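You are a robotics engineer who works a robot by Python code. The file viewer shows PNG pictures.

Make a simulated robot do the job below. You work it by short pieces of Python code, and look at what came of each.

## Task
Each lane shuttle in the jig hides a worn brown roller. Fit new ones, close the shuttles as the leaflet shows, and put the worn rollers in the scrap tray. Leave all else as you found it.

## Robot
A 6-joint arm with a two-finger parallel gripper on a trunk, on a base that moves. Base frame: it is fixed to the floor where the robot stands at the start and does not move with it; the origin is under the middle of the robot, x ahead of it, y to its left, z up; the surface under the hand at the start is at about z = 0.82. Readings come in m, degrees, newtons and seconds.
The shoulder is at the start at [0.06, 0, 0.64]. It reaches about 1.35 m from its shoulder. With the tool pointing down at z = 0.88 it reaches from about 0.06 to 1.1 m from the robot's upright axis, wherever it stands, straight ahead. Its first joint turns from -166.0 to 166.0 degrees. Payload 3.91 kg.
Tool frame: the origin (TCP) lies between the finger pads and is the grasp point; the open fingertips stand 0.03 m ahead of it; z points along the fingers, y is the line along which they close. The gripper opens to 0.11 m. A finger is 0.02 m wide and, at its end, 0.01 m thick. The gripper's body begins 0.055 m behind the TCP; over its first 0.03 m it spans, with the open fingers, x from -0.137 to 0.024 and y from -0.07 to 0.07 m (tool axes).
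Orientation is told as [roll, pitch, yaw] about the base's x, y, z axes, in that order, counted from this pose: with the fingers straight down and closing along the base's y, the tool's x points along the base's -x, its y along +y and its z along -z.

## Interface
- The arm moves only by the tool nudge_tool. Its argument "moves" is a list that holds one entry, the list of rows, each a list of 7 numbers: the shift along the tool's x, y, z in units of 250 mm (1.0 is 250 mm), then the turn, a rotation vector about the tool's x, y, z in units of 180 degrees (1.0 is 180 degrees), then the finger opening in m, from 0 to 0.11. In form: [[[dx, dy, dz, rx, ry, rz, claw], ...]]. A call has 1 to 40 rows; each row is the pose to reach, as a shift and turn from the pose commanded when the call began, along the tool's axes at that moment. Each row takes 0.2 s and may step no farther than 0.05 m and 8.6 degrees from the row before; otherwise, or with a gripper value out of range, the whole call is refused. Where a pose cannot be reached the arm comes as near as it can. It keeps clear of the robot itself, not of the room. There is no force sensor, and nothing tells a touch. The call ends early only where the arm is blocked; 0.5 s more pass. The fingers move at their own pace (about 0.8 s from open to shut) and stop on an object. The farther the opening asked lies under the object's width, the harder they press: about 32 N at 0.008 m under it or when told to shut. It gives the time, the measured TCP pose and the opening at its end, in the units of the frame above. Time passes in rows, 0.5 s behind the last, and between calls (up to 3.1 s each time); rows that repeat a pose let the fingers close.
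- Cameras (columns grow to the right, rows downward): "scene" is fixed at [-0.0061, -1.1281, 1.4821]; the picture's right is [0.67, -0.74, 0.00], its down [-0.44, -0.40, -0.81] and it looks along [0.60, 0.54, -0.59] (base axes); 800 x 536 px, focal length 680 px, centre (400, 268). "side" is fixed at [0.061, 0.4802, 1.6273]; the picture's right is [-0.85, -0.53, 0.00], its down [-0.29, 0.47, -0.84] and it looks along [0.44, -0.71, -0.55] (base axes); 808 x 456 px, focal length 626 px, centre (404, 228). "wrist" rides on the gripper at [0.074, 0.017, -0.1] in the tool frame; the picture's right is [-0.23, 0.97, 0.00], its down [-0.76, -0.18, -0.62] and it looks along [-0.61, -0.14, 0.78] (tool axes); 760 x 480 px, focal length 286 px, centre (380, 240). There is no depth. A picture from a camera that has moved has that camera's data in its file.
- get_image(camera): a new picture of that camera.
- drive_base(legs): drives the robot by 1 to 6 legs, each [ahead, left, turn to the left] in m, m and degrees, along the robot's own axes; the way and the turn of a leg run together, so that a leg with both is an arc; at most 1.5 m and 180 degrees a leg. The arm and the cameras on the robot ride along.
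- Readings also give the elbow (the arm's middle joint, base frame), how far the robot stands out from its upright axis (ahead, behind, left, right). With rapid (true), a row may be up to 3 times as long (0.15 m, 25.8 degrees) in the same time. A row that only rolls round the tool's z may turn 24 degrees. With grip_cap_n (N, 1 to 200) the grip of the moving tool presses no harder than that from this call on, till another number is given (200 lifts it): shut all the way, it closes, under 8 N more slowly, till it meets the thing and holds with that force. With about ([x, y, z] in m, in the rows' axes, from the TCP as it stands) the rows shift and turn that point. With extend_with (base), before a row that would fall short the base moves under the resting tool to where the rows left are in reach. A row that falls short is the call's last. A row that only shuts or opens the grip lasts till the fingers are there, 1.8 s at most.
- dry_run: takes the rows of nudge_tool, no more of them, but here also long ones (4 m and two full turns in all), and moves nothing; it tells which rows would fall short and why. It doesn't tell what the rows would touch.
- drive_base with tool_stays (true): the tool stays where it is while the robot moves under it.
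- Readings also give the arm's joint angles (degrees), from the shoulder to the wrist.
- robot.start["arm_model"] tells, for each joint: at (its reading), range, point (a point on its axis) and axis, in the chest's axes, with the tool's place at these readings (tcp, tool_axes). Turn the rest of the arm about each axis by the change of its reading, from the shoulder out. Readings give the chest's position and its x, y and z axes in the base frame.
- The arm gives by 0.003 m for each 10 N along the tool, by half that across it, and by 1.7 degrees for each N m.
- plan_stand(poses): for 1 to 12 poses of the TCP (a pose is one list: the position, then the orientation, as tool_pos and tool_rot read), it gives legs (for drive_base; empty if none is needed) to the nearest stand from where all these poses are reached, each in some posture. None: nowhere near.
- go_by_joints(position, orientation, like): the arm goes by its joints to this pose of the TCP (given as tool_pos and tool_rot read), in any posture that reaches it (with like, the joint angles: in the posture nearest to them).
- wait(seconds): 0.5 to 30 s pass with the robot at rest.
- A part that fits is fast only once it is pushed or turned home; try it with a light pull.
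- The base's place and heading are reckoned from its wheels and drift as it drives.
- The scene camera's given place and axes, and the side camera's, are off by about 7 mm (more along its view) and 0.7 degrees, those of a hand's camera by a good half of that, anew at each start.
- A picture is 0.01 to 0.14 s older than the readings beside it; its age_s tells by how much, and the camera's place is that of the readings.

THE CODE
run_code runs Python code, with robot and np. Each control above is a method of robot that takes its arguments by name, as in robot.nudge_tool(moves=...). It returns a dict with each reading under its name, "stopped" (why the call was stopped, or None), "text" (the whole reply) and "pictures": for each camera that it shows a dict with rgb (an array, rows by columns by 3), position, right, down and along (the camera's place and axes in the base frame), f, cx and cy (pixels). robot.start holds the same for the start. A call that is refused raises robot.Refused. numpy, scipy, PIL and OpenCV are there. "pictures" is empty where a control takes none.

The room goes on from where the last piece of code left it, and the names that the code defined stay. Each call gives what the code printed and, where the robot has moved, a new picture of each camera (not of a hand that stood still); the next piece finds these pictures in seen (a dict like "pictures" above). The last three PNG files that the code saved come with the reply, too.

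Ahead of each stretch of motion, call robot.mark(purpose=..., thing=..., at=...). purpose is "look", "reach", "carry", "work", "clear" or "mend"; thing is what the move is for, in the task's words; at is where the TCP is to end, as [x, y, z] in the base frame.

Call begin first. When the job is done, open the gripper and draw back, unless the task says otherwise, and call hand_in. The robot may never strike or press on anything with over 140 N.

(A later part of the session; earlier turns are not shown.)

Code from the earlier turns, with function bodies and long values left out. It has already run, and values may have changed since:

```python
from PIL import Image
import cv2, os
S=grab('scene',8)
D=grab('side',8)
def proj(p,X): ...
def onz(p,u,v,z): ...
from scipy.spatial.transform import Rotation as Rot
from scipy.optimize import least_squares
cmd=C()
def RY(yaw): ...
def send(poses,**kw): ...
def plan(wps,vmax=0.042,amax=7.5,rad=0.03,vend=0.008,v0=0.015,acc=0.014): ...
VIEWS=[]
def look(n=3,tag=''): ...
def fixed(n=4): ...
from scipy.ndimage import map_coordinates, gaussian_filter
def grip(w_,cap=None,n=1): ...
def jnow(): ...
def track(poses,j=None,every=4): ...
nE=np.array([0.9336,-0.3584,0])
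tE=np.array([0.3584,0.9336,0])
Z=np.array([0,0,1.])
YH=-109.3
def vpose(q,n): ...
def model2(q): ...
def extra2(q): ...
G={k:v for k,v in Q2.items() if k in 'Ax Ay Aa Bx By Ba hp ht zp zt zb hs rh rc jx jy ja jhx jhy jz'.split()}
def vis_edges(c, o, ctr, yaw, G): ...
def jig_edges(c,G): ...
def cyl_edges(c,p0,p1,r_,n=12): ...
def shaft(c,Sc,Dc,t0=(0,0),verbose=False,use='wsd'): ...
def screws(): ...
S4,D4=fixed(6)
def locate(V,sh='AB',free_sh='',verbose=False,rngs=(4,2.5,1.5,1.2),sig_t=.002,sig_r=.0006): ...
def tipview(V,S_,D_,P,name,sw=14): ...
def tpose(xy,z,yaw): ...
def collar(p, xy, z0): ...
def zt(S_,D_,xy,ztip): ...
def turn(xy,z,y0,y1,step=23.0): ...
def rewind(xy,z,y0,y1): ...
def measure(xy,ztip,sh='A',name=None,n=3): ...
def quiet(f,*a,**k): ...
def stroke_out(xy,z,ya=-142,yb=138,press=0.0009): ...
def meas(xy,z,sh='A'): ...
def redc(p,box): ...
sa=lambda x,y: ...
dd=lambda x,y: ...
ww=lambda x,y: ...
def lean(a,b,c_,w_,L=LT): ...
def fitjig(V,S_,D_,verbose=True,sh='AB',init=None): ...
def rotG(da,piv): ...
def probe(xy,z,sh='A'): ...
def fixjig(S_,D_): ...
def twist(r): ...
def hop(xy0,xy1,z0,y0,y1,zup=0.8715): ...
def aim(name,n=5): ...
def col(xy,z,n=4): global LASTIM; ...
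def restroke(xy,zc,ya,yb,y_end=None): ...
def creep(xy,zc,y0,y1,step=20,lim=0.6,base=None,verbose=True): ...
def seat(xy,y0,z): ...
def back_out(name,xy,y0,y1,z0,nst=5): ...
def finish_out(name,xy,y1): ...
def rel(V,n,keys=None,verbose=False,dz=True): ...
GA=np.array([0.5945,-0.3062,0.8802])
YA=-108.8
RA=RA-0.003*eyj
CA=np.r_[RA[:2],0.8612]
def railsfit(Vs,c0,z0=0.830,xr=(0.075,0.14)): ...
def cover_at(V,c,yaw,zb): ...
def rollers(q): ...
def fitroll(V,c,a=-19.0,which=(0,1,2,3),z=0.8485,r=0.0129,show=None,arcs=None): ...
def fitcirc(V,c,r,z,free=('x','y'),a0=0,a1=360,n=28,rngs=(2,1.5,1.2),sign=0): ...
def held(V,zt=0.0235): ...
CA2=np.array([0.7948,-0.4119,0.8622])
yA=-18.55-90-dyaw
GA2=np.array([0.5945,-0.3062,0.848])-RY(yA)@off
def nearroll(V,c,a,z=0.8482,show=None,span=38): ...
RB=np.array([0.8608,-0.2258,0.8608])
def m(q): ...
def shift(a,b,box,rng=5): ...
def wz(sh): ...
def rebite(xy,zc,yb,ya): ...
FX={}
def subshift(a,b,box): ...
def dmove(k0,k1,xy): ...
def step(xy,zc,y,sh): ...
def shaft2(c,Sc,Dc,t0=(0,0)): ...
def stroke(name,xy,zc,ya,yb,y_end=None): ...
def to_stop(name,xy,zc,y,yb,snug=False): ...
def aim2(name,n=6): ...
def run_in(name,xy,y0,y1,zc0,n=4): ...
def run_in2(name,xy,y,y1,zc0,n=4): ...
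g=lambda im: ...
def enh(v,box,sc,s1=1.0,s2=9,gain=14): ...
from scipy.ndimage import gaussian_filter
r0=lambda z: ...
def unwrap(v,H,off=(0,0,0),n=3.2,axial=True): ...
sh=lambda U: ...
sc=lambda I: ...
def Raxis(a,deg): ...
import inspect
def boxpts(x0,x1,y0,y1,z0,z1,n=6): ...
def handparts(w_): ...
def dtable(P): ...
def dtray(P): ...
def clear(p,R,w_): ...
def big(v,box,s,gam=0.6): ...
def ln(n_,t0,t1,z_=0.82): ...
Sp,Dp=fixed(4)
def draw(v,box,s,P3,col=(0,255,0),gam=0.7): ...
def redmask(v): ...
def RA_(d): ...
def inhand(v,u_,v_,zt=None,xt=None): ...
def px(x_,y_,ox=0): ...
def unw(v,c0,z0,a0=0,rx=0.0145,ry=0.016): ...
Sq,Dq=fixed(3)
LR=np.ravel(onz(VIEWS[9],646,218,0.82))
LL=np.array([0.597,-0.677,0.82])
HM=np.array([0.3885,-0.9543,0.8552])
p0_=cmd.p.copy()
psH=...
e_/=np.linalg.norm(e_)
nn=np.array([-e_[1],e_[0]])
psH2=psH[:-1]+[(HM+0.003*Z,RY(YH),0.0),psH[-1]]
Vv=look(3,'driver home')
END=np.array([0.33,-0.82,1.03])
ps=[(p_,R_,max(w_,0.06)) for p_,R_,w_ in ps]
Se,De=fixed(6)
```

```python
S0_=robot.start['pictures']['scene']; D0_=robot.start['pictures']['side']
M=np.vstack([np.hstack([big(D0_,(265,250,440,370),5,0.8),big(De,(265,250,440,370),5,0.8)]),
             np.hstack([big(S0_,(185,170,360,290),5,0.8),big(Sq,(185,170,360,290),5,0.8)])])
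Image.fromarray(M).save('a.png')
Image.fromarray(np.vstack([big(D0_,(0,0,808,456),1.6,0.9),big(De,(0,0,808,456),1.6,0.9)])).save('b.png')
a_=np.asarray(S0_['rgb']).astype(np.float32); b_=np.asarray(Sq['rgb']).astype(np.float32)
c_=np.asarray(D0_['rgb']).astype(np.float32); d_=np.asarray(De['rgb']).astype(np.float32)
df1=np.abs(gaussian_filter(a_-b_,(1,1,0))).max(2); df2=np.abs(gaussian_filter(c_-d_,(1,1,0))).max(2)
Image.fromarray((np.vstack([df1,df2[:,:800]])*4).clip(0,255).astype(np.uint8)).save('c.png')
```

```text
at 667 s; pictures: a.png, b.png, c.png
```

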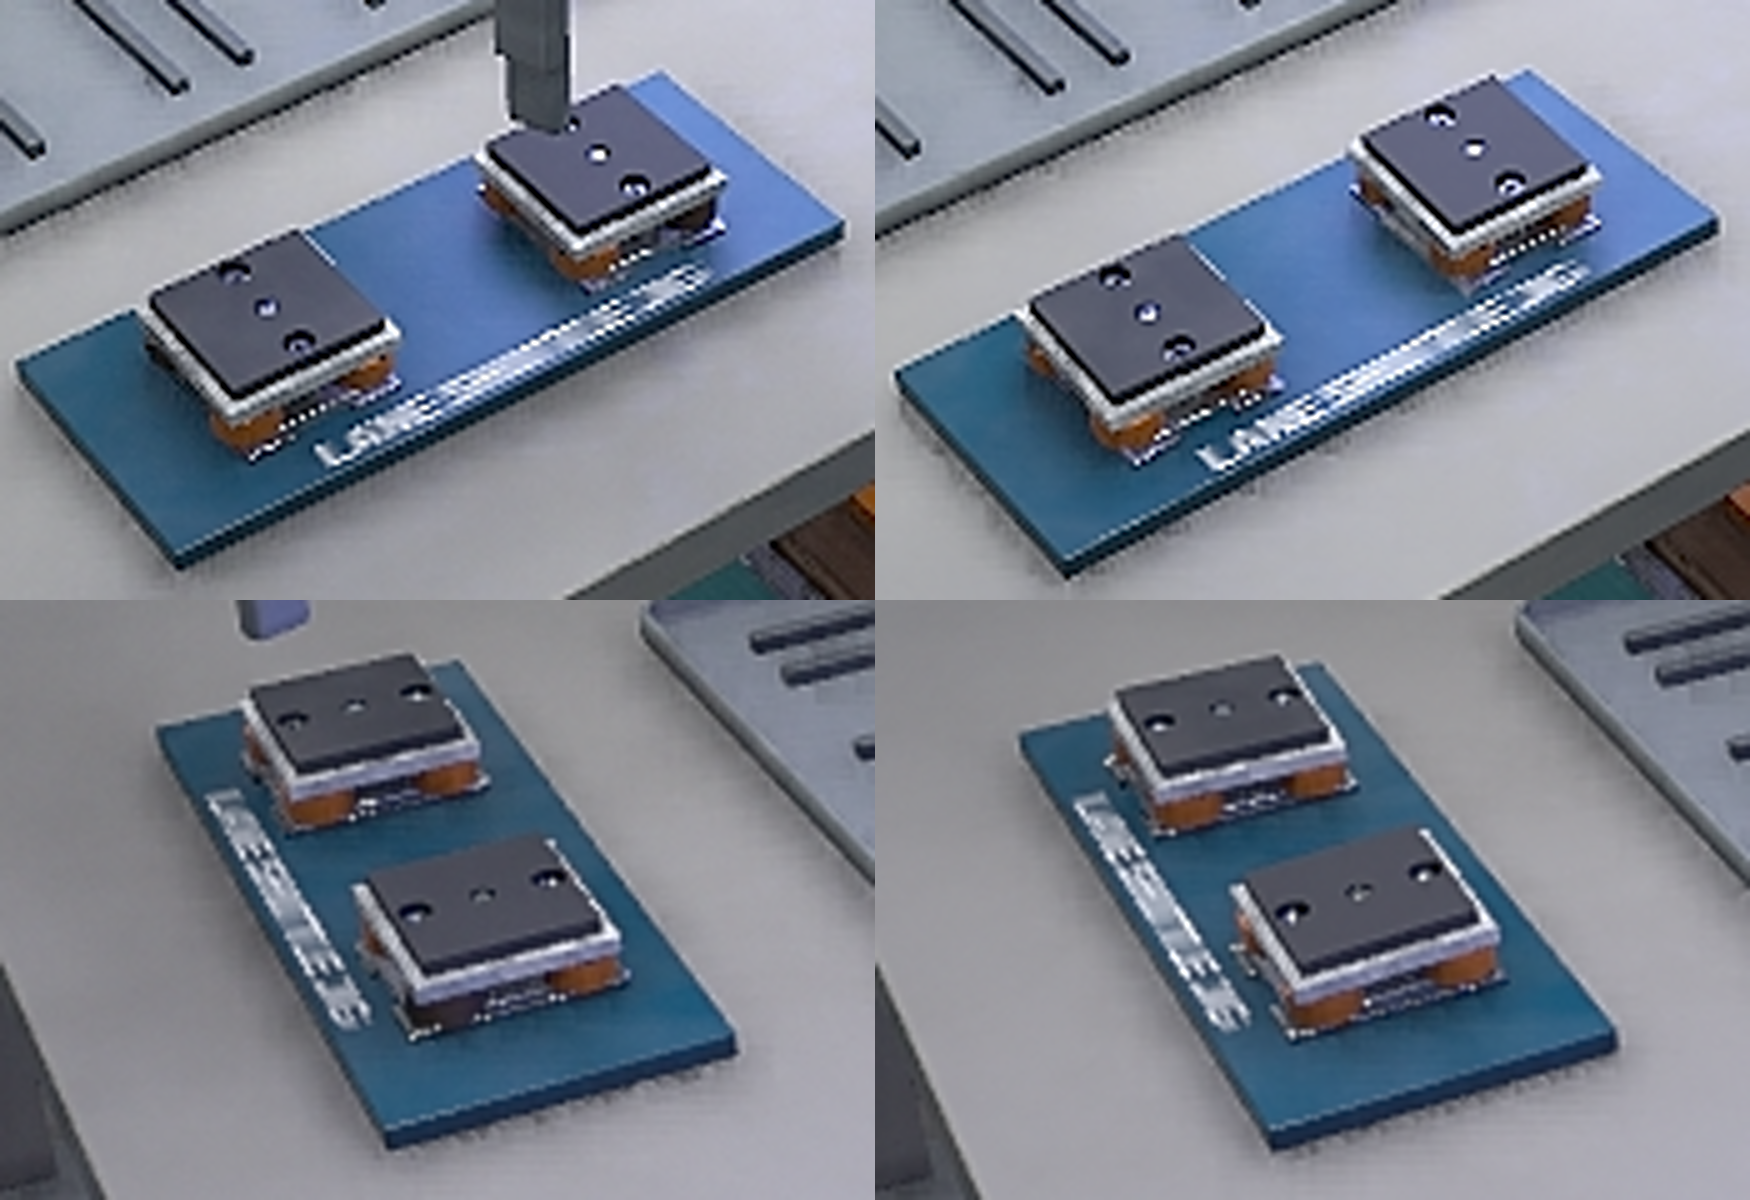

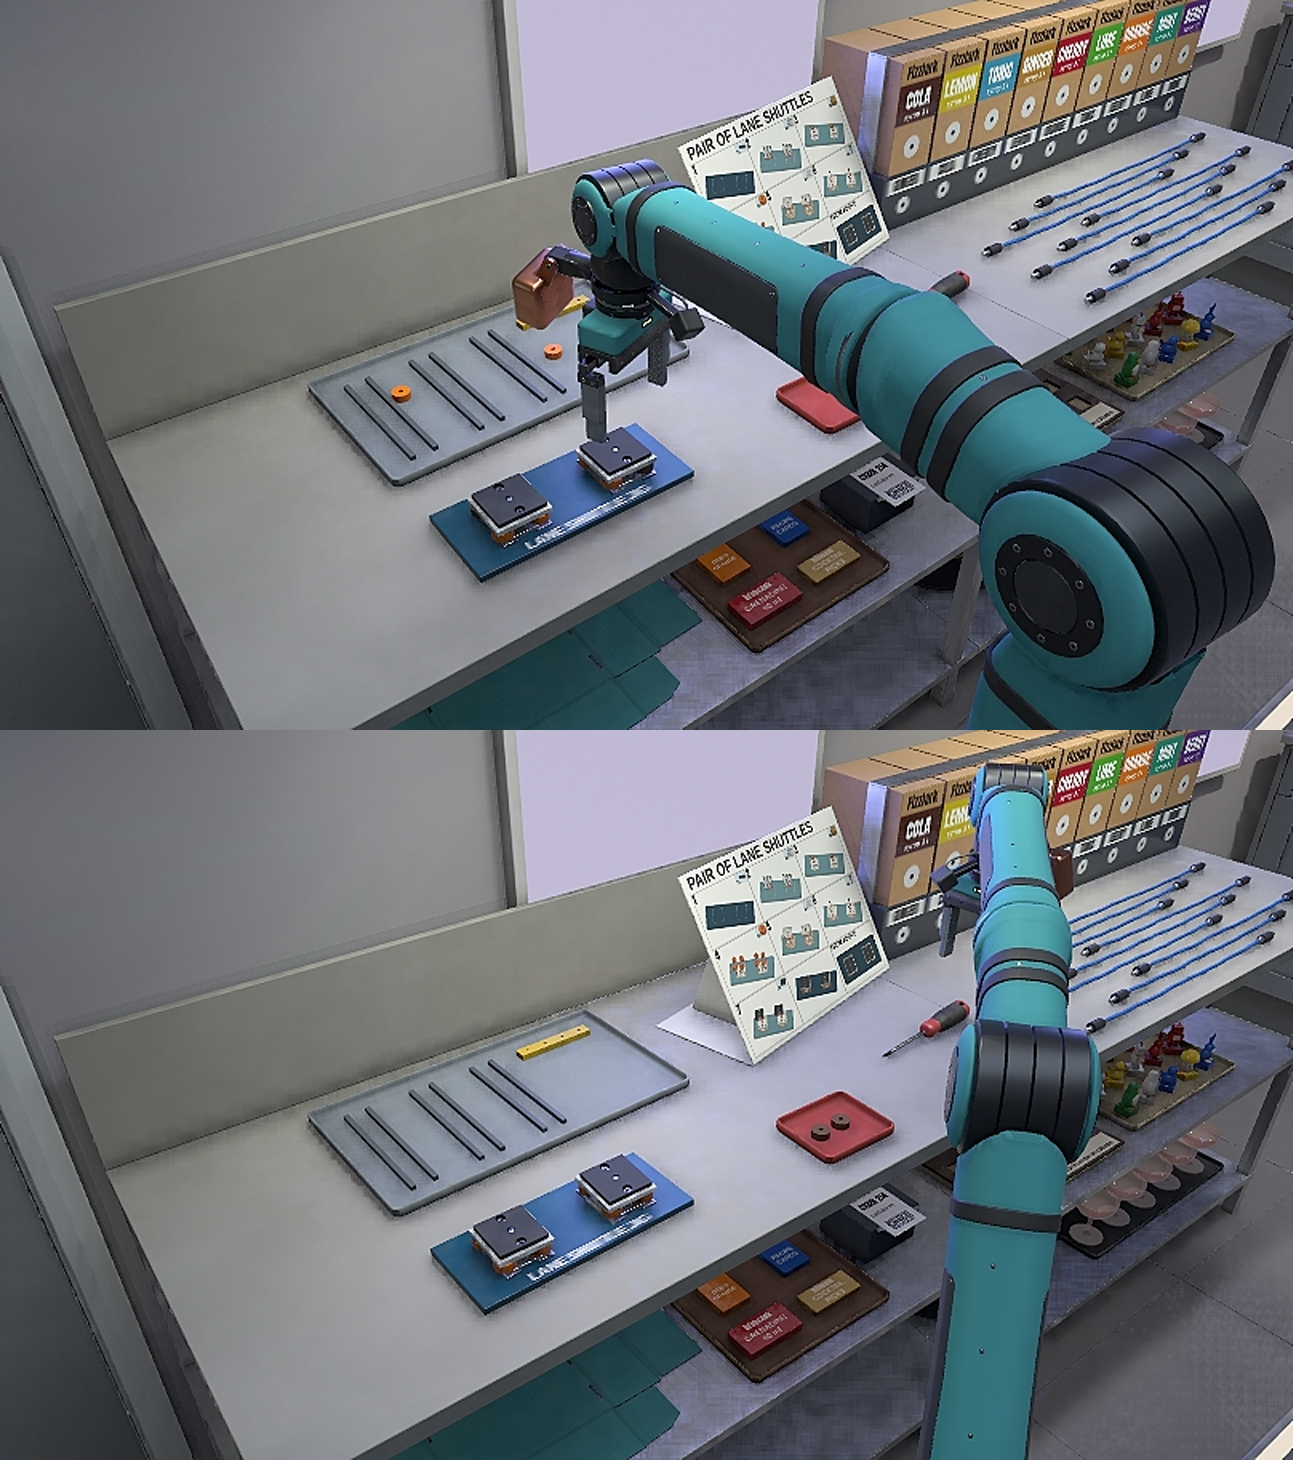

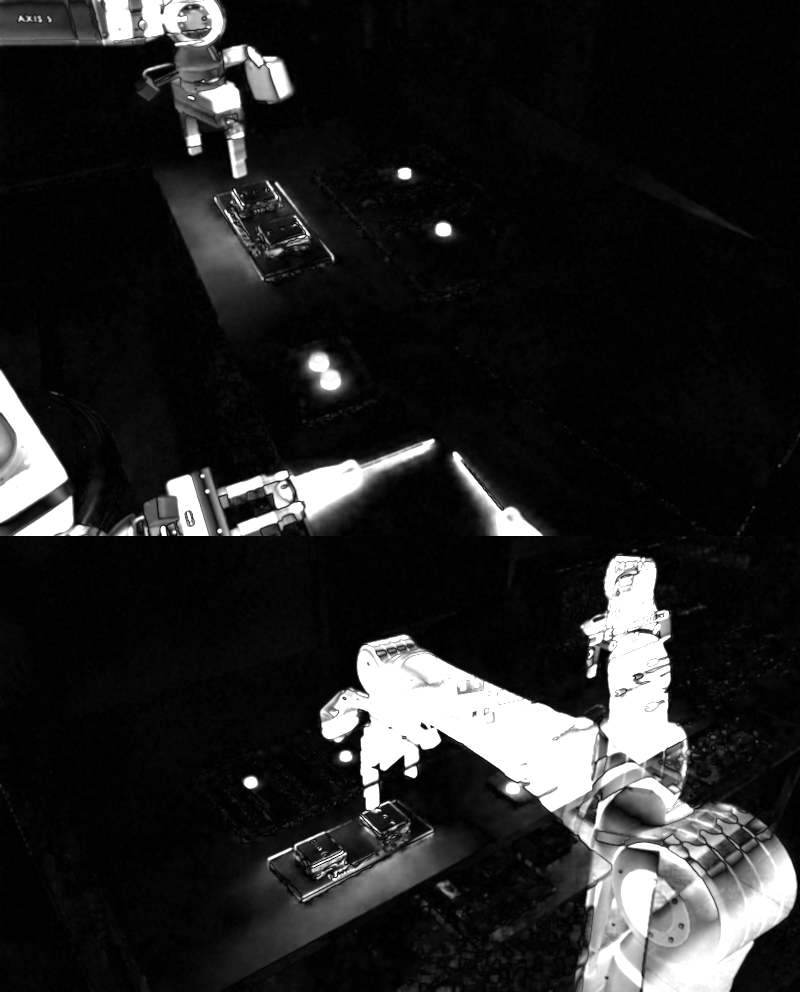

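```python
print({k:(np.round(v_,4).tolist() if isinstance(v_,(np.ndarray,float,list,tuple)) else type(v_)) for k,v_ in G.items()} if isinstance(G,dict) else G)
print([ (nm_, len(globals()[nm_].get('ims',[])) if isinstance(globals()[nm_],dict) else None) for nm_ in ['S','D','S1','D1','S4','D4','S5','D5','Sp','Dp','Se','De']])
def gray(v): return np.asarray(v['rgb']).astype(np.float32).mean(2)
def lk(a_,b_,c_,r_=4.0):
    yy,xx=np.mgrid[-6:6.01:0.5,-7:7.01:0.5]
    w_=np.exp(-(xx**2+yy**2)/(2*r_**2))
    A_=map_coordinates(gaussian_filter(a_,0.6),[c_[1]+yy,c_[0]+xx],order=3)
    Bf=gaussian_filter(b_,0.6)
    def f_(q): return (w_*(q[2]*map_coordinates(Bf,[c_[1]+q[1]+yy,c_[0]+q[0]+xx],order=3)+q[3]-A_)).ravel()
    s_=least_squares(f_,[0,0,1,0],loss='soft_l1',f_scale=6)
    return s_.x[:2],np.sqrt(np.mean(s_.fun**2))
M=np.vstack([np.hstack([big(D4,(350,255,420,320),12,0.8),big(De,(350,255,420,320),12,0.8)]),
             np.hstack([big(S0_,(248,208,318,268),12,0.8),big(Sp,(248,208,318,268),12,0.8)])])
Image.fromarray(M).save('a.png')
```

```text
{'Ax': 0.5946, 'Ay': -0.3065, 'Aa': -21.3139, 'Bx': 0.6445, 'By': -0.1661, 'Ba': -21.633, 'hp': 0.0314, 'ht': 0.0356, 'zp': 0.8626, 'zt': 0.856, 'zb': 0.8497, 'hs': 0.0236, 'rh': 0.0059, 'rc': 0.0043, 'jx': 0.6194, 'jy': -0.2357, 'ja': -19.6467, 'jhx': 0.0609, 'jhy': 0.148, 'jz': 0.8315}
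[('S', 8), ('D', 8), ('S1', None), ('D1', 6), ('S4', 6), ('D4', 6), ('S5', 4), ('D5', 4), ('Sp', 4), ('Dp', 4), ('Se', 6), ('De', 6)]
at 667 s; pictures: a.png
```

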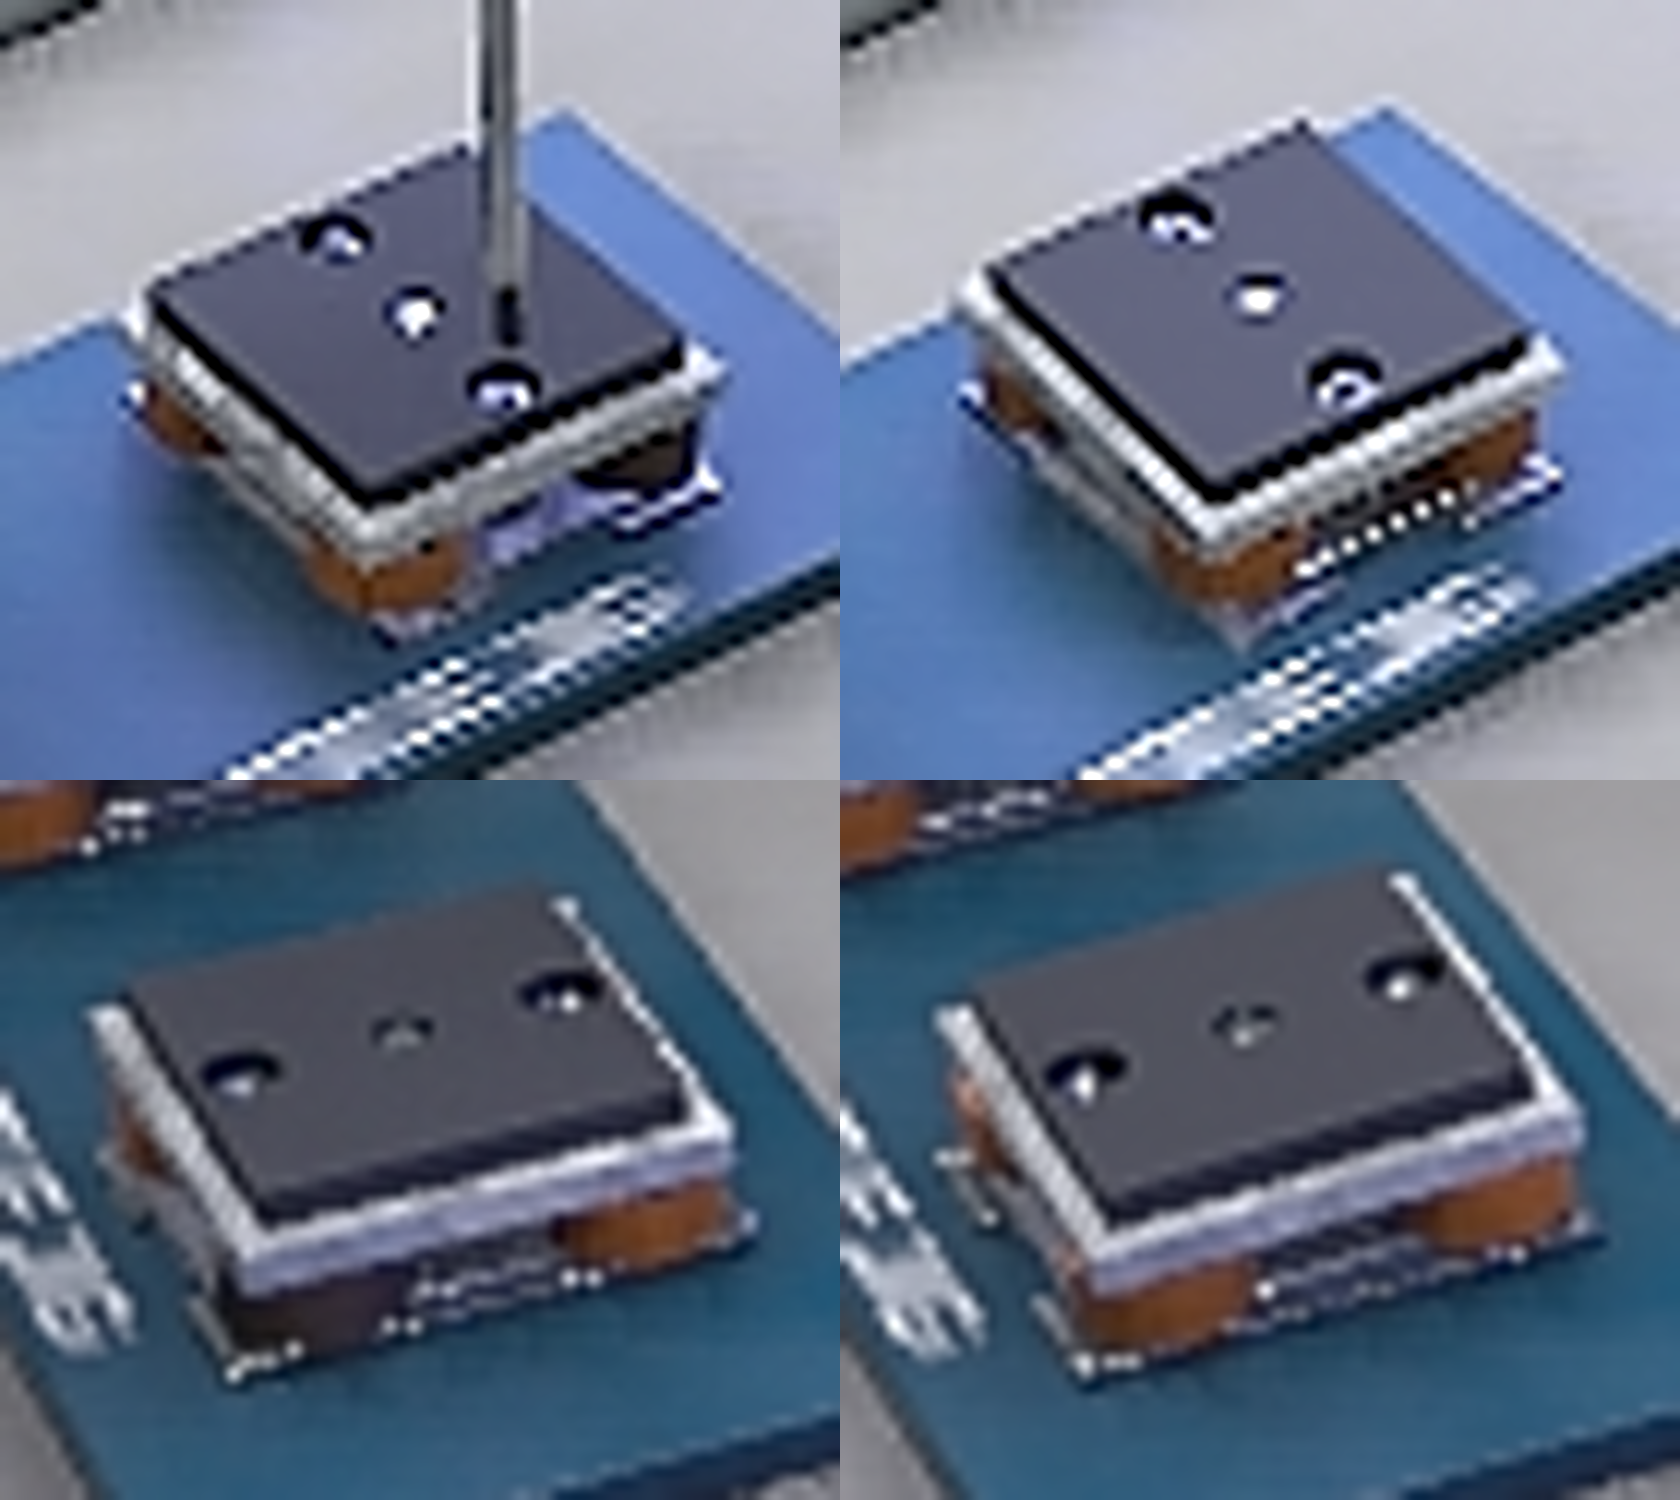

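```python
def frame(x_,y_,a_): 
    a_=np.radians(a_); return np.array([x_,y_,0]),np.array([np.cos(a_),np.sin(a_),0]),np.array([-np.sin(a_),np.cos(a_),0])
def feats(x_,y_,a_):
    o_,ex,ey=frame(x_,y_,a_); F={}
    for nm_,(u_,v_) in dict(c=(0,0),s1=(-G['hs'],0),s2=(G['hs'],0),nl=(-G['hp'],G['hp']),nr=(-G['hp'],-G['hp']),fl=(G['hp'],G['hp']),fr=(G['hp'],-G['hp'])).items():
        F[nm_]=o_+u_*ex+v_*ey+G['zp']*Z
    return F
def cmpv(Sa,Da,Sb,Db,F,skip=()):
    out={}
    for nm_,X_ in F.items():
        Jm=[];y_=[];txt=''
        for key,(va,vb,cam_) in dict(S=(Sa,Sb,Sp),D=(Da,Db,Dp)).items():
            uv_=np.ravel(proj(cam_,X_))
            sh_,e_=lk(gray(va),gray(vb),uv_,3.0)
            Jc=np.array([(np.ravel(proj(cam_,X_+1e-3*ee))-uv_) for ee in (nE,tE,Z)]).T
            Jm.append(Jc); y_.append(sh_); txt+=f' {key} {np.round(sh_,2)} e{e_:.1f}'
        Jm=np.vstack(Jm); y_=np.concatenate(y_)
        d_,res_,_,_=np.linalg.lstsq(Jm,y_,rcond=None)
        out[nm_]=d_
        print(nm_,txt,'-> dn,dt,dz mm',np.round(d_,1),'res',np.round(np.sqrt(res_),2))
    return out
print('A'); oa=cmpv(S,D4,Sp,Dp,feats(G['Ax'],G['Ay'],G['Aa']))
print('A vs start side'); oa2=cmpv(S,D,Sp,Dp,feats(G['Ax'],G['Ay'],G['Aa']))
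print('B'); ob=cmpv(S,D,Sp,Dp,feats(G['Bx'],G['By'],G['Ba']))
o_,ex,ey=frame(G['jx'],G['jy'],G['ja'])
print('jig'); oj=cmpv(S,D,Sp,Dp,{f'{a_}{b_}':o_+a_*G['jhx']*ex+b_*G['jhy']*ey+G['jz']*Z for a_ in(-1,1) for b_ in (-1,1)})
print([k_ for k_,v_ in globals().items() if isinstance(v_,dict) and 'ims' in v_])
print(type(FX), len(FX) if hasattr(FX,'__len__') else None)
```

```text
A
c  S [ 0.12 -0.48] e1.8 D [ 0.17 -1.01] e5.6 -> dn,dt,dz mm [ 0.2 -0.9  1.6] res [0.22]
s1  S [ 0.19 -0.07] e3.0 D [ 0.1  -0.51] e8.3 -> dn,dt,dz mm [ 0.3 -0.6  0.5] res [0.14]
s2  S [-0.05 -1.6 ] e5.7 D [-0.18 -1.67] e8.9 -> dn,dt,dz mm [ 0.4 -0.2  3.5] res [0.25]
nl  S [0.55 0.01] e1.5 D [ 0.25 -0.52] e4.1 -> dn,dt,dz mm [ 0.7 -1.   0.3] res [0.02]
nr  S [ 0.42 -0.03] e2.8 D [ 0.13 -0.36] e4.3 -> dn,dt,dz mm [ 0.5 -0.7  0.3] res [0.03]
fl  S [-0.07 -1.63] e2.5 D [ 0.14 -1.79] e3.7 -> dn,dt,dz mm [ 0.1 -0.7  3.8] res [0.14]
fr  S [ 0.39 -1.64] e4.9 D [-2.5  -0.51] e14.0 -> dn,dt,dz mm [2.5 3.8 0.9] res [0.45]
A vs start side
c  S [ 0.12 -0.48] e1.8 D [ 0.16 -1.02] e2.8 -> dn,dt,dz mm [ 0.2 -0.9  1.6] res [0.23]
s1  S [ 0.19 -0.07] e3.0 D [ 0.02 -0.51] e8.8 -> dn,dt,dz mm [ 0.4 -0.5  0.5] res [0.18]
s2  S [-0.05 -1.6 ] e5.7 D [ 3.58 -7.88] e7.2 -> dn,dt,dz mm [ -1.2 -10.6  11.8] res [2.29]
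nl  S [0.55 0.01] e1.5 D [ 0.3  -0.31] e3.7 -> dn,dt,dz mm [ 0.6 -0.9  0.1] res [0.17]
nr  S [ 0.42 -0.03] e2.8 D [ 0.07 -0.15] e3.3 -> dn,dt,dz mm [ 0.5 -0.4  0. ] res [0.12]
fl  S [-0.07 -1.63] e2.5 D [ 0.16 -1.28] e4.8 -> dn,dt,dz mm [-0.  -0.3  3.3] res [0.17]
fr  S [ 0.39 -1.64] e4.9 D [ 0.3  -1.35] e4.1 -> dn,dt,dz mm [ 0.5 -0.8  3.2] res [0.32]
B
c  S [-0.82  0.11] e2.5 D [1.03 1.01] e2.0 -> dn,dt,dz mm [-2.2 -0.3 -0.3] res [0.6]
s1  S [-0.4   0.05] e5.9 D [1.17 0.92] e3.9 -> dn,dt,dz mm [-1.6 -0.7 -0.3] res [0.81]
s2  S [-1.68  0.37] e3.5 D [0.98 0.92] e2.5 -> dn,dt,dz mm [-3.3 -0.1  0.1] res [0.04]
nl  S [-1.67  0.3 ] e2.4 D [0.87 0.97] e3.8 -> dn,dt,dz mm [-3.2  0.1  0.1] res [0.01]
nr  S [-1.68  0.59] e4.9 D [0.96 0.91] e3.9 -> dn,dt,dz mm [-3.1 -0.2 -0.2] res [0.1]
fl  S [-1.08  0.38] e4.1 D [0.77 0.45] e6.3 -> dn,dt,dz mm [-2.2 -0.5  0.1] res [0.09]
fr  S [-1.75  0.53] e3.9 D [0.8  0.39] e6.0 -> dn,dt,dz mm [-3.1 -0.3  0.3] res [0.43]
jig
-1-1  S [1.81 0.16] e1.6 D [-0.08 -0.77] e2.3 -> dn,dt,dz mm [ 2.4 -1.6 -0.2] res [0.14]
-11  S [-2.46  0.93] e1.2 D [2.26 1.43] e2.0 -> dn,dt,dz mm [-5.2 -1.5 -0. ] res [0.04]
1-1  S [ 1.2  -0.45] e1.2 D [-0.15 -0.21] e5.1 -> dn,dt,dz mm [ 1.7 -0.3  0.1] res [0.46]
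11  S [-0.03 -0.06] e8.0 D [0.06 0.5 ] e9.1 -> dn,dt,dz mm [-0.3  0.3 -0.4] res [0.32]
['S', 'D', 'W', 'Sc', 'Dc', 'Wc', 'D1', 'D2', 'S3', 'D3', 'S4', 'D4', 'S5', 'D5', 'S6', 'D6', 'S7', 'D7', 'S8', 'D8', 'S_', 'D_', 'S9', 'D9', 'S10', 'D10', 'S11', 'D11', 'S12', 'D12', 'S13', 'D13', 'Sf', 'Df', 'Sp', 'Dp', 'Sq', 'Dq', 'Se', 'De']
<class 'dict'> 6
at 667 s; pictures: none, as the robot has not moved
```

```python
print(FX.keys(), [type(v_) for v_ in FX.values()])
FA=feats(G['Ax'],G['Ay'],G['Aa'])
for k_,v_ in FX.items():
    try:
        print(k_); cmpv(S,D4,v_[0],v_[1],{q_:FA[q_] for q_ in ('nl','nr','fl')})
    except Exception as e: print(e)
print([(i,v_['tag'],np.round(v_['tp'],3).tolist()) for i,v_ in enumerate(VIEWS) if v_['tag']])
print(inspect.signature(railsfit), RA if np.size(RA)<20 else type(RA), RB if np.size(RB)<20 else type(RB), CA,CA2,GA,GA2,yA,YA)
ims_=[np.asarray(VIEWS[i]['rgb']).astype(np.uint8) for i in [0,6,7,8]]
Image.fromarray(np.vstack([np.hstack(ims_[:2]),np.hstack(ims_[2:])])).save('a.png')
```

```text
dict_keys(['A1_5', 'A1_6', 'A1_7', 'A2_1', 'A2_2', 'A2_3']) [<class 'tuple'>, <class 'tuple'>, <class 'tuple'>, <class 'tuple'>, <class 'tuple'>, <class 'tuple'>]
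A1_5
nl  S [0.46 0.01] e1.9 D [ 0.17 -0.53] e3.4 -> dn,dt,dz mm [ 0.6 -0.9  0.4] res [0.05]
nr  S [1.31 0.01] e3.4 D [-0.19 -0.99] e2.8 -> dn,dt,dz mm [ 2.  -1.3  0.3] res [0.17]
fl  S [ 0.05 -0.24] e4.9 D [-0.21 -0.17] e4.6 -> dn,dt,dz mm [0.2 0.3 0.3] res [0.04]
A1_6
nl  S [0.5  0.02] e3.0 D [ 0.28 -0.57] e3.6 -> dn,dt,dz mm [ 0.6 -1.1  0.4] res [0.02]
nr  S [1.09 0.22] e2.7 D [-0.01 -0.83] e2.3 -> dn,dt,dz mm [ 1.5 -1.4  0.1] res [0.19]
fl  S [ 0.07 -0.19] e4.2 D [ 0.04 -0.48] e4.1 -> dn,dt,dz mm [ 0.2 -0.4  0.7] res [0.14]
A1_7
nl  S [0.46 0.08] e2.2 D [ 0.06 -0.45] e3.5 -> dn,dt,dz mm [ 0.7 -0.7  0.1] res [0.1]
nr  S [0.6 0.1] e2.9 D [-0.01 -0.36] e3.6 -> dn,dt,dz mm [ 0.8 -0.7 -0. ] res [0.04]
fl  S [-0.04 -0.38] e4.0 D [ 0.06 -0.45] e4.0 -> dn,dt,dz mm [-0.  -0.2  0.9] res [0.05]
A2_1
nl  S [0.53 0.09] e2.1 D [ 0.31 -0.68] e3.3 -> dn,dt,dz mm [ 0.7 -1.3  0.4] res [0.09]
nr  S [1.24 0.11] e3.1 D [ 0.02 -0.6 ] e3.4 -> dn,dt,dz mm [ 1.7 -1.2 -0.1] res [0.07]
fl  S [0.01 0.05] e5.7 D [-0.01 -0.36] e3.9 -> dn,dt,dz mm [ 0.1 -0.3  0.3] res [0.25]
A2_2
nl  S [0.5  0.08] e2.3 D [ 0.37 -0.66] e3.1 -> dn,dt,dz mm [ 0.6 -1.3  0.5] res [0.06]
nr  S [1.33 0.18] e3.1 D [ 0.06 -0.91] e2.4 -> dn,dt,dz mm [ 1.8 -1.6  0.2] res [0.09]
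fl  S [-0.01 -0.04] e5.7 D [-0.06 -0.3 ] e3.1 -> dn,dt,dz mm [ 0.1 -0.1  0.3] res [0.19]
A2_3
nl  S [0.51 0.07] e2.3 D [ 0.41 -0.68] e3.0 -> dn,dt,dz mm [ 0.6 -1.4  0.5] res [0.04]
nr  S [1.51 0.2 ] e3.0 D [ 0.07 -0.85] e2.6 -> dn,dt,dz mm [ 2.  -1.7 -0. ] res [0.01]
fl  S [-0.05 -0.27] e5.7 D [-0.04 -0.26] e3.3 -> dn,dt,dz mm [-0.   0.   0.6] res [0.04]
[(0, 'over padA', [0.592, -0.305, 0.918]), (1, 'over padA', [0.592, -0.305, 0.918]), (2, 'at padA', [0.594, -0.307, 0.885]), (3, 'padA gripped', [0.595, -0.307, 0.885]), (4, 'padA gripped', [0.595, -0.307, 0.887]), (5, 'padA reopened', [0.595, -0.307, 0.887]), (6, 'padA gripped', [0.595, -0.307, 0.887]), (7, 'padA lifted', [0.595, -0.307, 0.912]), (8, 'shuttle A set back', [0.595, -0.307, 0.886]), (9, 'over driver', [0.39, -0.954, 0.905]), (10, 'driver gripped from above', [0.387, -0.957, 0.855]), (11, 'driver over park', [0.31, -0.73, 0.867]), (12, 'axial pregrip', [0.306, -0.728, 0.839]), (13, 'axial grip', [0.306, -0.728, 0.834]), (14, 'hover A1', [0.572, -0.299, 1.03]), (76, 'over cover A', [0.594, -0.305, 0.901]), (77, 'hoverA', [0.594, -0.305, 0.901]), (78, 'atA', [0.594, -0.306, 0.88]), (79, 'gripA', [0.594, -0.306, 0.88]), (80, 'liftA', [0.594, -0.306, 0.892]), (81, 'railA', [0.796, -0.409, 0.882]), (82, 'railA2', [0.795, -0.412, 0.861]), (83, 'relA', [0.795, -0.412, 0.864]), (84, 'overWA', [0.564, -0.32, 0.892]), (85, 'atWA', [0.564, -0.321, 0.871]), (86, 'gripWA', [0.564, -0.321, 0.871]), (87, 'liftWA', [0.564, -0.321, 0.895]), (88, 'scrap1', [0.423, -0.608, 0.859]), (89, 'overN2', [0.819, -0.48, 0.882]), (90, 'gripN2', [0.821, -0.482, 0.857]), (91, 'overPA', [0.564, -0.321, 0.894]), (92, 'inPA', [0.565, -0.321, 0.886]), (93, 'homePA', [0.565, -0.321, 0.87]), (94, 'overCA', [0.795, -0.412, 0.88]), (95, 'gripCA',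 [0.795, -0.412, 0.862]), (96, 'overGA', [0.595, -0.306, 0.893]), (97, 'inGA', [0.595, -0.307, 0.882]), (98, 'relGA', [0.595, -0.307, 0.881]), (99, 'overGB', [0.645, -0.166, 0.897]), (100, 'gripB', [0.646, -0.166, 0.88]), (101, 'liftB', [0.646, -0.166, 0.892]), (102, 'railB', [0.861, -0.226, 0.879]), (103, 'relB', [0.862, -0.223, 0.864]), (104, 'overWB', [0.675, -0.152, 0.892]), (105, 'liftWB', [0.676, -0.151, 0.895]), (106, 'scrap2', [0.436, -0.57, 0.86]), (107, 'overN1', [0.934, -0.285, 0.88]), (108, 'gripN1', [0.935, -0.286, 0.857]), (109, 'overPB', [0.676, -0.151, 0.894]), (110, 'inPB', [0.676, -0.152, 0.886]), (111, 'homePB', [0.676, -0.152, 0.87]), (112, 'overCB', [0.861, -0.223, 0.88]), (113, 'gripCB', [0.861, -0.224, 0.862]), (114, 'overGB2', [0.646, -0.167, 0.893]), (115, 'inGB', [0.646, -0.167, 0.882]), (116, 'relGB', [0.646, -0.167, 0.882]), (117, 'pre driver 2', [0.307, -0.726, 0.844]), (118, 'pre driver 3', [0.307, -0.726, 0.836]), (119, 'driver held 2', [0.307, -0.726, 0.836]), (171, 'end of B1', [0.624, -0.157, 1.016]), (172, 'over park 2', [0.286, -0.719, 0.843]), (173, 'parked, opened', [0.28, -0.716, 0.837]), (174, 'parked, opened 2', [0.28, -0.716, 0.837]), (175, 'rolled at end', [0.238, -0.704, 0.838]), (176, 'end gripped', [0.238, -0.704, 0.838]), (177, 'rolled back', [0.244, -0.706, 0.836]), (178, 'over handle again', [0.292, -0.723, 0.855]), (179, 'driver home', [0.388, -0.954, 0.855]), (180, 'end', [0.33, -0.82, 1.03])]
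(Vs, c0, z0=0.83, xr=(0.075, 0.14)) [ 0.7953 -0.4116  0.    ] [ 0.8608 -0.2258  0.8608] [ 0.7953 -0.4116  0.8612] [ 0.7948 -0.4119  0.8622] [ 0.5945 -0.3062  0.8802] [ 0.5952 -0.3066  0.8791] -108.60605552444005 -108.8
at 667 s; pictures: a.png
```

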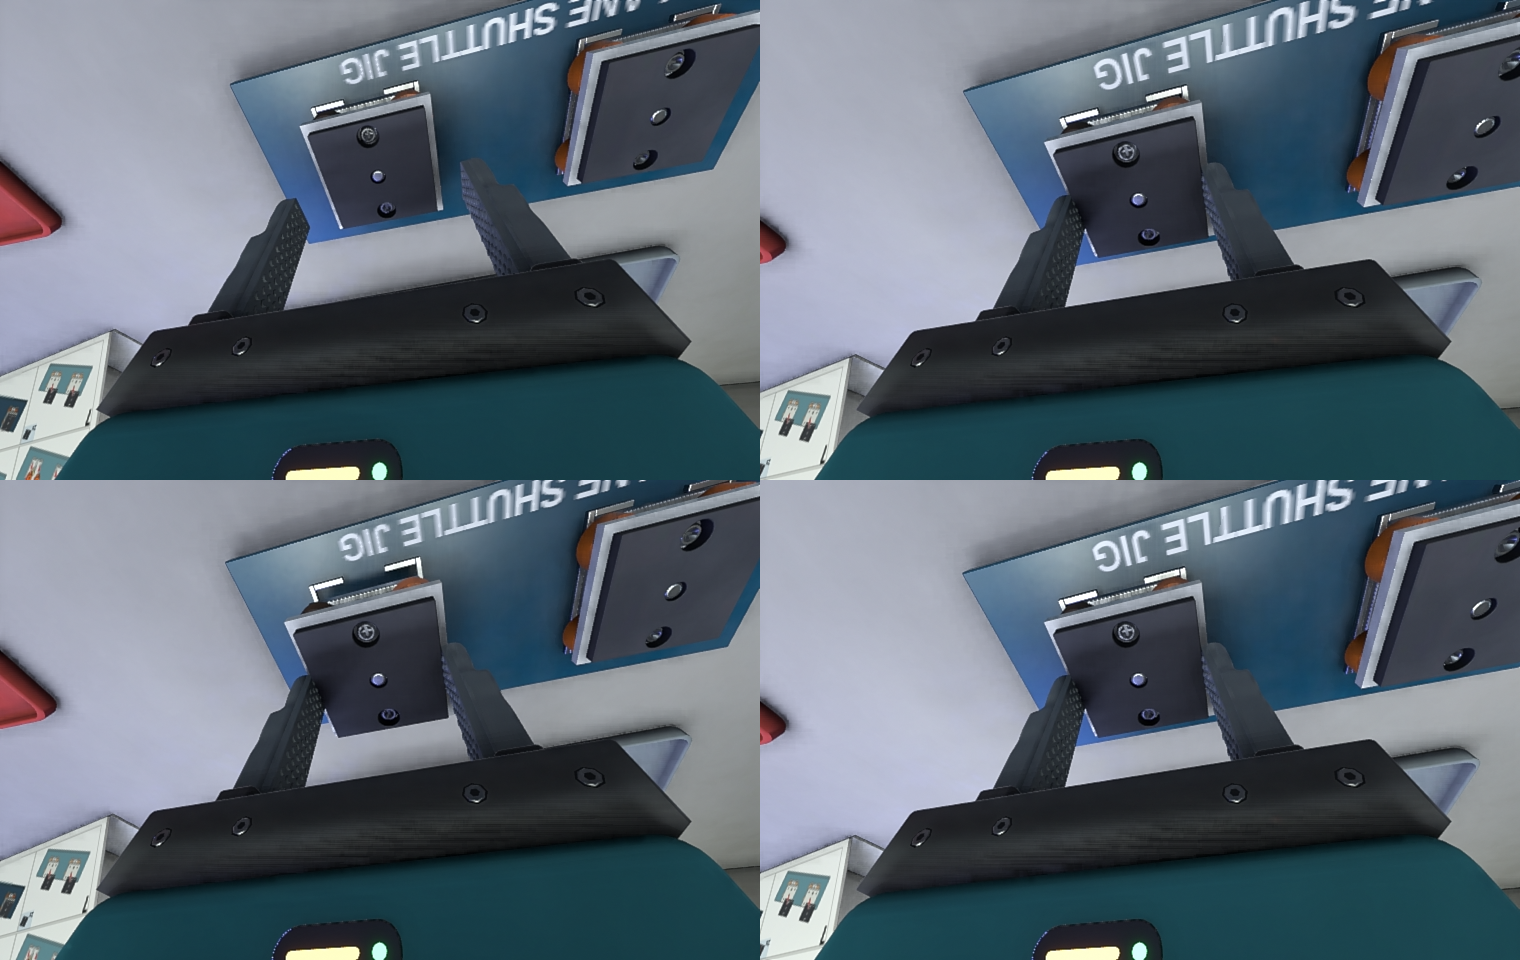

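```python
o_,ex,ey=frame(G['jx'],G['jy'],G['ja'])
NA=o_-0.075*ey
YS=G['ja']-90
print(NA,YS)
HV=NA+0.899*Z
robot.mark(purpose='mend', thing='right lane shuttle', at=[float(NA[0]),float(NA[1]),0.8795])
ps=plan([(np.array([0.565,-0.36,0.955]),RY(YS),0.088),(HV+0.018*Z,RY(YS),0.088),(HV,RY(YS),0.088)],rad=0.04,vmax=0.045,vend=0.008)
print(len(ps),[np.round(p_,3).tolist() for p_,_,_ in ps[-5:]])
r=send(ps)
Vw=look(4,'over tilted A')
Image.fromarray(np.hstack([big(Vw,(250,40,510,290),3.4,0.7),big(VIEWS[76],(250,40,510,290),3.4,0.7)])).save('a.png')
```

```text
[ 0.5942 -0.3063  0.    ] -109.64668949443403
16 [[0.548, -0.393, 0.96], [0.567, -0.356, 0.949], [0.584, -0.325, 0.93], [0.594, -0.307, 0.913], [0.594, -0.306, 0.899]]
t 670.5 cmd [ 0.5942 -0.3063  0.899 ] [   0.      0.   -109.65] err mm [1.9 0.2 0.8] rot [-0.3, 0.0, -109.4] w 0.089 stopped None
cam given in cmd tool frame [ 0.0745  0.0182 -0.1009] [ 0.2  -0.07 -0.21]
at 671 s; pictures: scene, wrist, side, a.png
```

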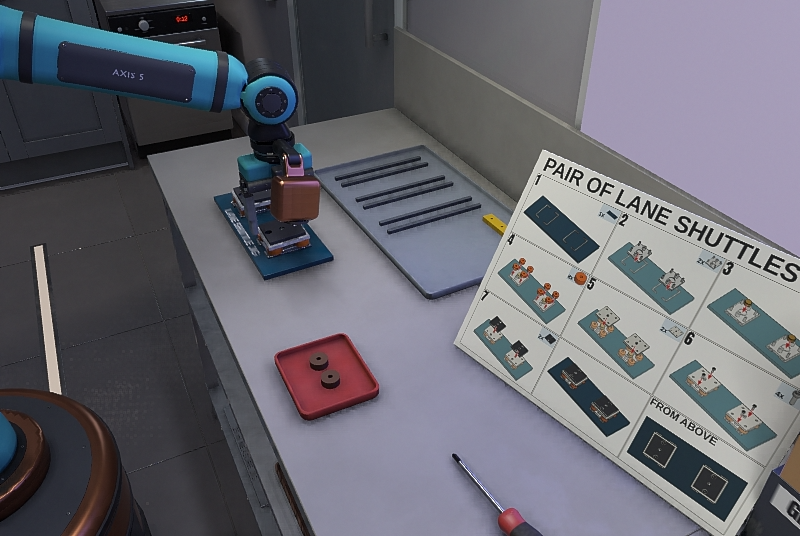

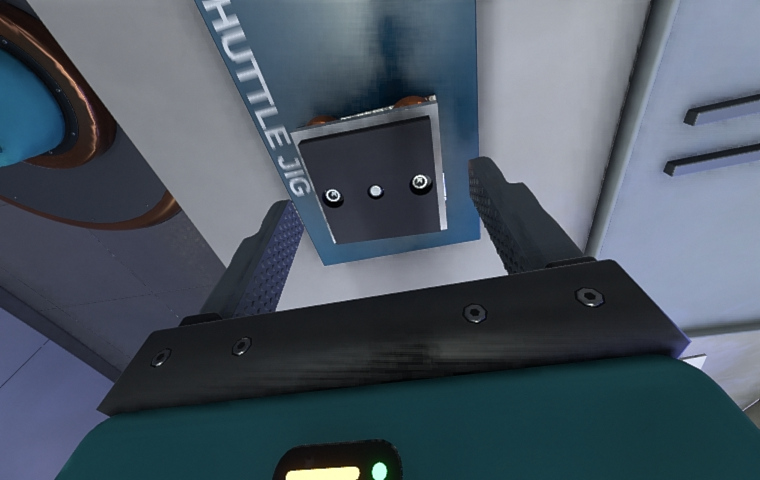

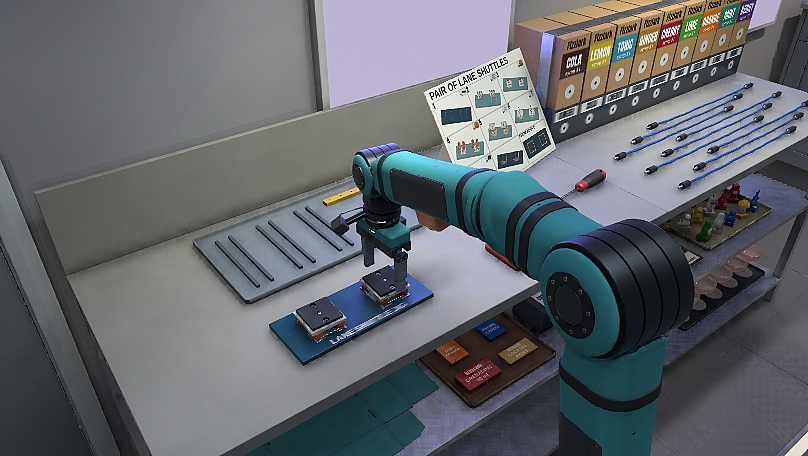

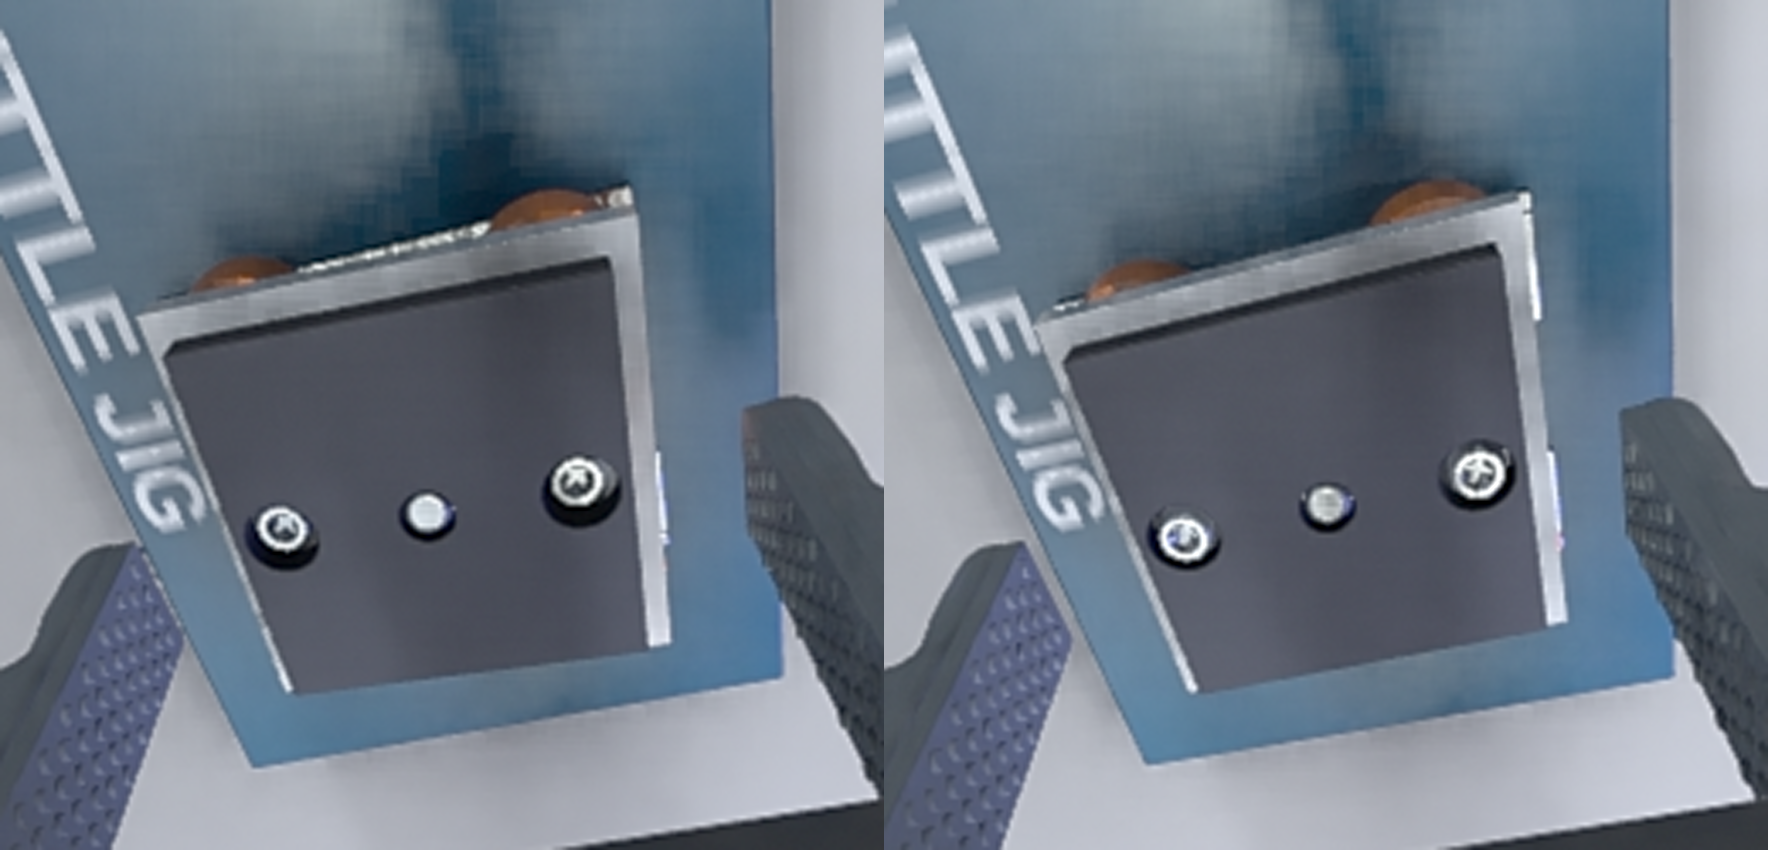

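```python
def segpts(a_,b_,n_=24,m_=0.08): 
    s_=np.linspace(m_,1-m_,n_)[:,None]; return np.asarray(a_)*(1-s_)+np.asarray(b_)*s_
def projN(v,P_):
    d_=P_-np.asarray(v['position']); z_=d_@np.asarray(v['along'])
    return np.stack([v['cx']+v['f']*(d_@np.asarray(v['right']))/z_,v['cy']+v['f']*(d_@np.asarray(v['down']))/z_],1)
def edgefit(v,segs,pose,q0_,prior,rngs=(4,2.5,1.5,1.2)):
    im_=gaussian_filter(np.asarray(v['rgb']).astype(np.float32),(0.6,0.6,0)); q_=np.array(q0_,float)
    for rg in rngs:
        obs=[]
        for (a_,b_,sgn) in segs:
            L_=segpts(a_,b_); uv_=projN(v,pose(q_,L_)); t_=uv_[-1]-uv_[0]; t_/=np.linalg.norm(t_); n_=np.array([-t_[1],t_[0]])
            ss=np.arange(-rg,rg+0.01,0.1)
            pp=uv_[:,None,:]+ss[None,:,None]*n_
            prof=np.stack([map_coordinates(im_[...,c_],[pp[...,1],pp[...,0]],order=3) for c_ in range(3)],-1)
            g_=np.linalg.norm(np.gradient(prof,axis=1),axis=2)
            k_=g_.argmax(1); ok_=(k_>0)&(k_<len(ss)-1)
            obs.append((L_[ok_],(uv_+ss[k_][:,None]*n_)[ok_],n_))
        def f_(q): return np.concatenate([(projN(v,pose(q,L_))-u_)@n_ for L_,u_,n_ in obs if len(L_)]+[(q-np.array(q0_))/np.array(prior)*0.3])
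        s_=least_squares(f_,q_,loss='soft_l1',f_scale=0.3); q_=s_.x
    return q_,[ (len(L_),round(float(np.mean((projN(v,pose(q_,L_))-u_)@n_)),2) if len(L_) else None) for L_,u_,n_ in obs]
Rj=np.stack([ex,ey,Z],1)
def poseA(q,L_): # dn,dt,dz (mm), yaw,pitch(far up),roll deg ; about the base's bottom centre
    R_=Rot.from_euler('zyx',[q[3],-q[4],q[5]],degrees=True).as_matrix()
    return ((L_-[0,0,G['jz']])@R_.T+np.array(q[:3])*1e-3)@Rj.T+NA+G['jz']*Z
hp,ht,zp,zt=G['hp'],G['ht'],G['zp'],G['zt']
segA=[((-ht,ht,zt),(-ht,0.0,zt),0),((ht,ht,zt),(ht,-ht,zt),0),((hp,hp,zp),(hp,-hp,zp),0),((-hp,hp,zp),(-hp,-hp,zp),0),((-hp,-hp,zp),(hp,-hp,zp),0),((-hp,hp,zt),(hp,hp,zt),0)]
jx_,jy_=G['jhx'],G['jhy']-0.075
segJ=[((-jx_,-jy_,G['jz']),(jx_,-jy_,G['jz']),0),((jx_,-0.0,G['jz']),(jx_,0.085,G['jz']),0),((jx_,-jy_,G['jz']),(jx_,-0.02,G['jz']),0),((-jx_,0.012,G['jz']),(-jx_,0.085,G['jz']),0)]
def both(v,q0_=(0,0,0,0,0,0),pr=(3,3,3,3,3,1)):
    qj,ej=edgefit(v,segJ,poseA,[0]*6,(3,3,0.01,2,0.01,0.01))
    qa,ea=edgefit(v,segA,poseA,q0_,pr)
    print('jig',np.round(qj,2),ej); print('shuttle',np.round(qa,2),ea); print('rel',np.round(qa-qj,2))
    return qj,qa
qj,qa=both(Vw,(1.5,0,1.7,-1.7,2.8,0),(3,3,0.5,3,0.5,0.5))
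for i in (76,): both(VIEWS[i],(0,0,0,1,0,0),(3,3,0.01,3,0.01,0.01))
img=big(Vw,(250,40,510,290),4,0.7).copy()
for sg,q_ in ((segA,qa),(segJ,qj)):
    for a_,b_,_ in sg:
        for uv_ in projN(Vw,poseA(q_,segpts(a_,b_,14,0))): cv2.circle(img,(int((uv_[0]+0.5-250)*4),int((uv_[1]+0.5-40)*4)),1,(0,255,0),-1)
Image.fromarray(img).save('a.png')
Image.fromarray(np.hstack([big(VIEWS[84],(250,40,510,290),3.4,0.7),big(VIEWS[96],(250,40,510,290),3.4,0.7)])).save('b.png')
```

```text
jig [-0.66  1.84  0.    0.23  0.   -0.  ] [(24, 0.06), (0, None), (18, -0.14), (24, 0.12)]
shuttle [ 0.87  4.03  4.86 -3.13  0.86  4.62] [(20, 0.42), (13, -0.31), (18, 0.45), (24, -0.22), (24, 0.11), (24, -0.08)]
rel [ 1.53  2.2   4.86 -3.36  0.86  4.62]
jig [ 0.11  0.87 -0.01 -0.29  0.   -0.  ] [(24, -0.01), (20, 0.27), (18, 0.13), (24, -0.33)]
shuttle [ 0.2   0.38 -0.49  0.76  0.    0.  ] [(22, 0.1), (19, -0.04), (24, -0.26), (24, 0.39), (24, 0.52), (24, -0.21)]
rel [ 0.1  -0.48 -0.48  1.05  0.    0.01]
at 671 s; pictures: a.png, b.png
```

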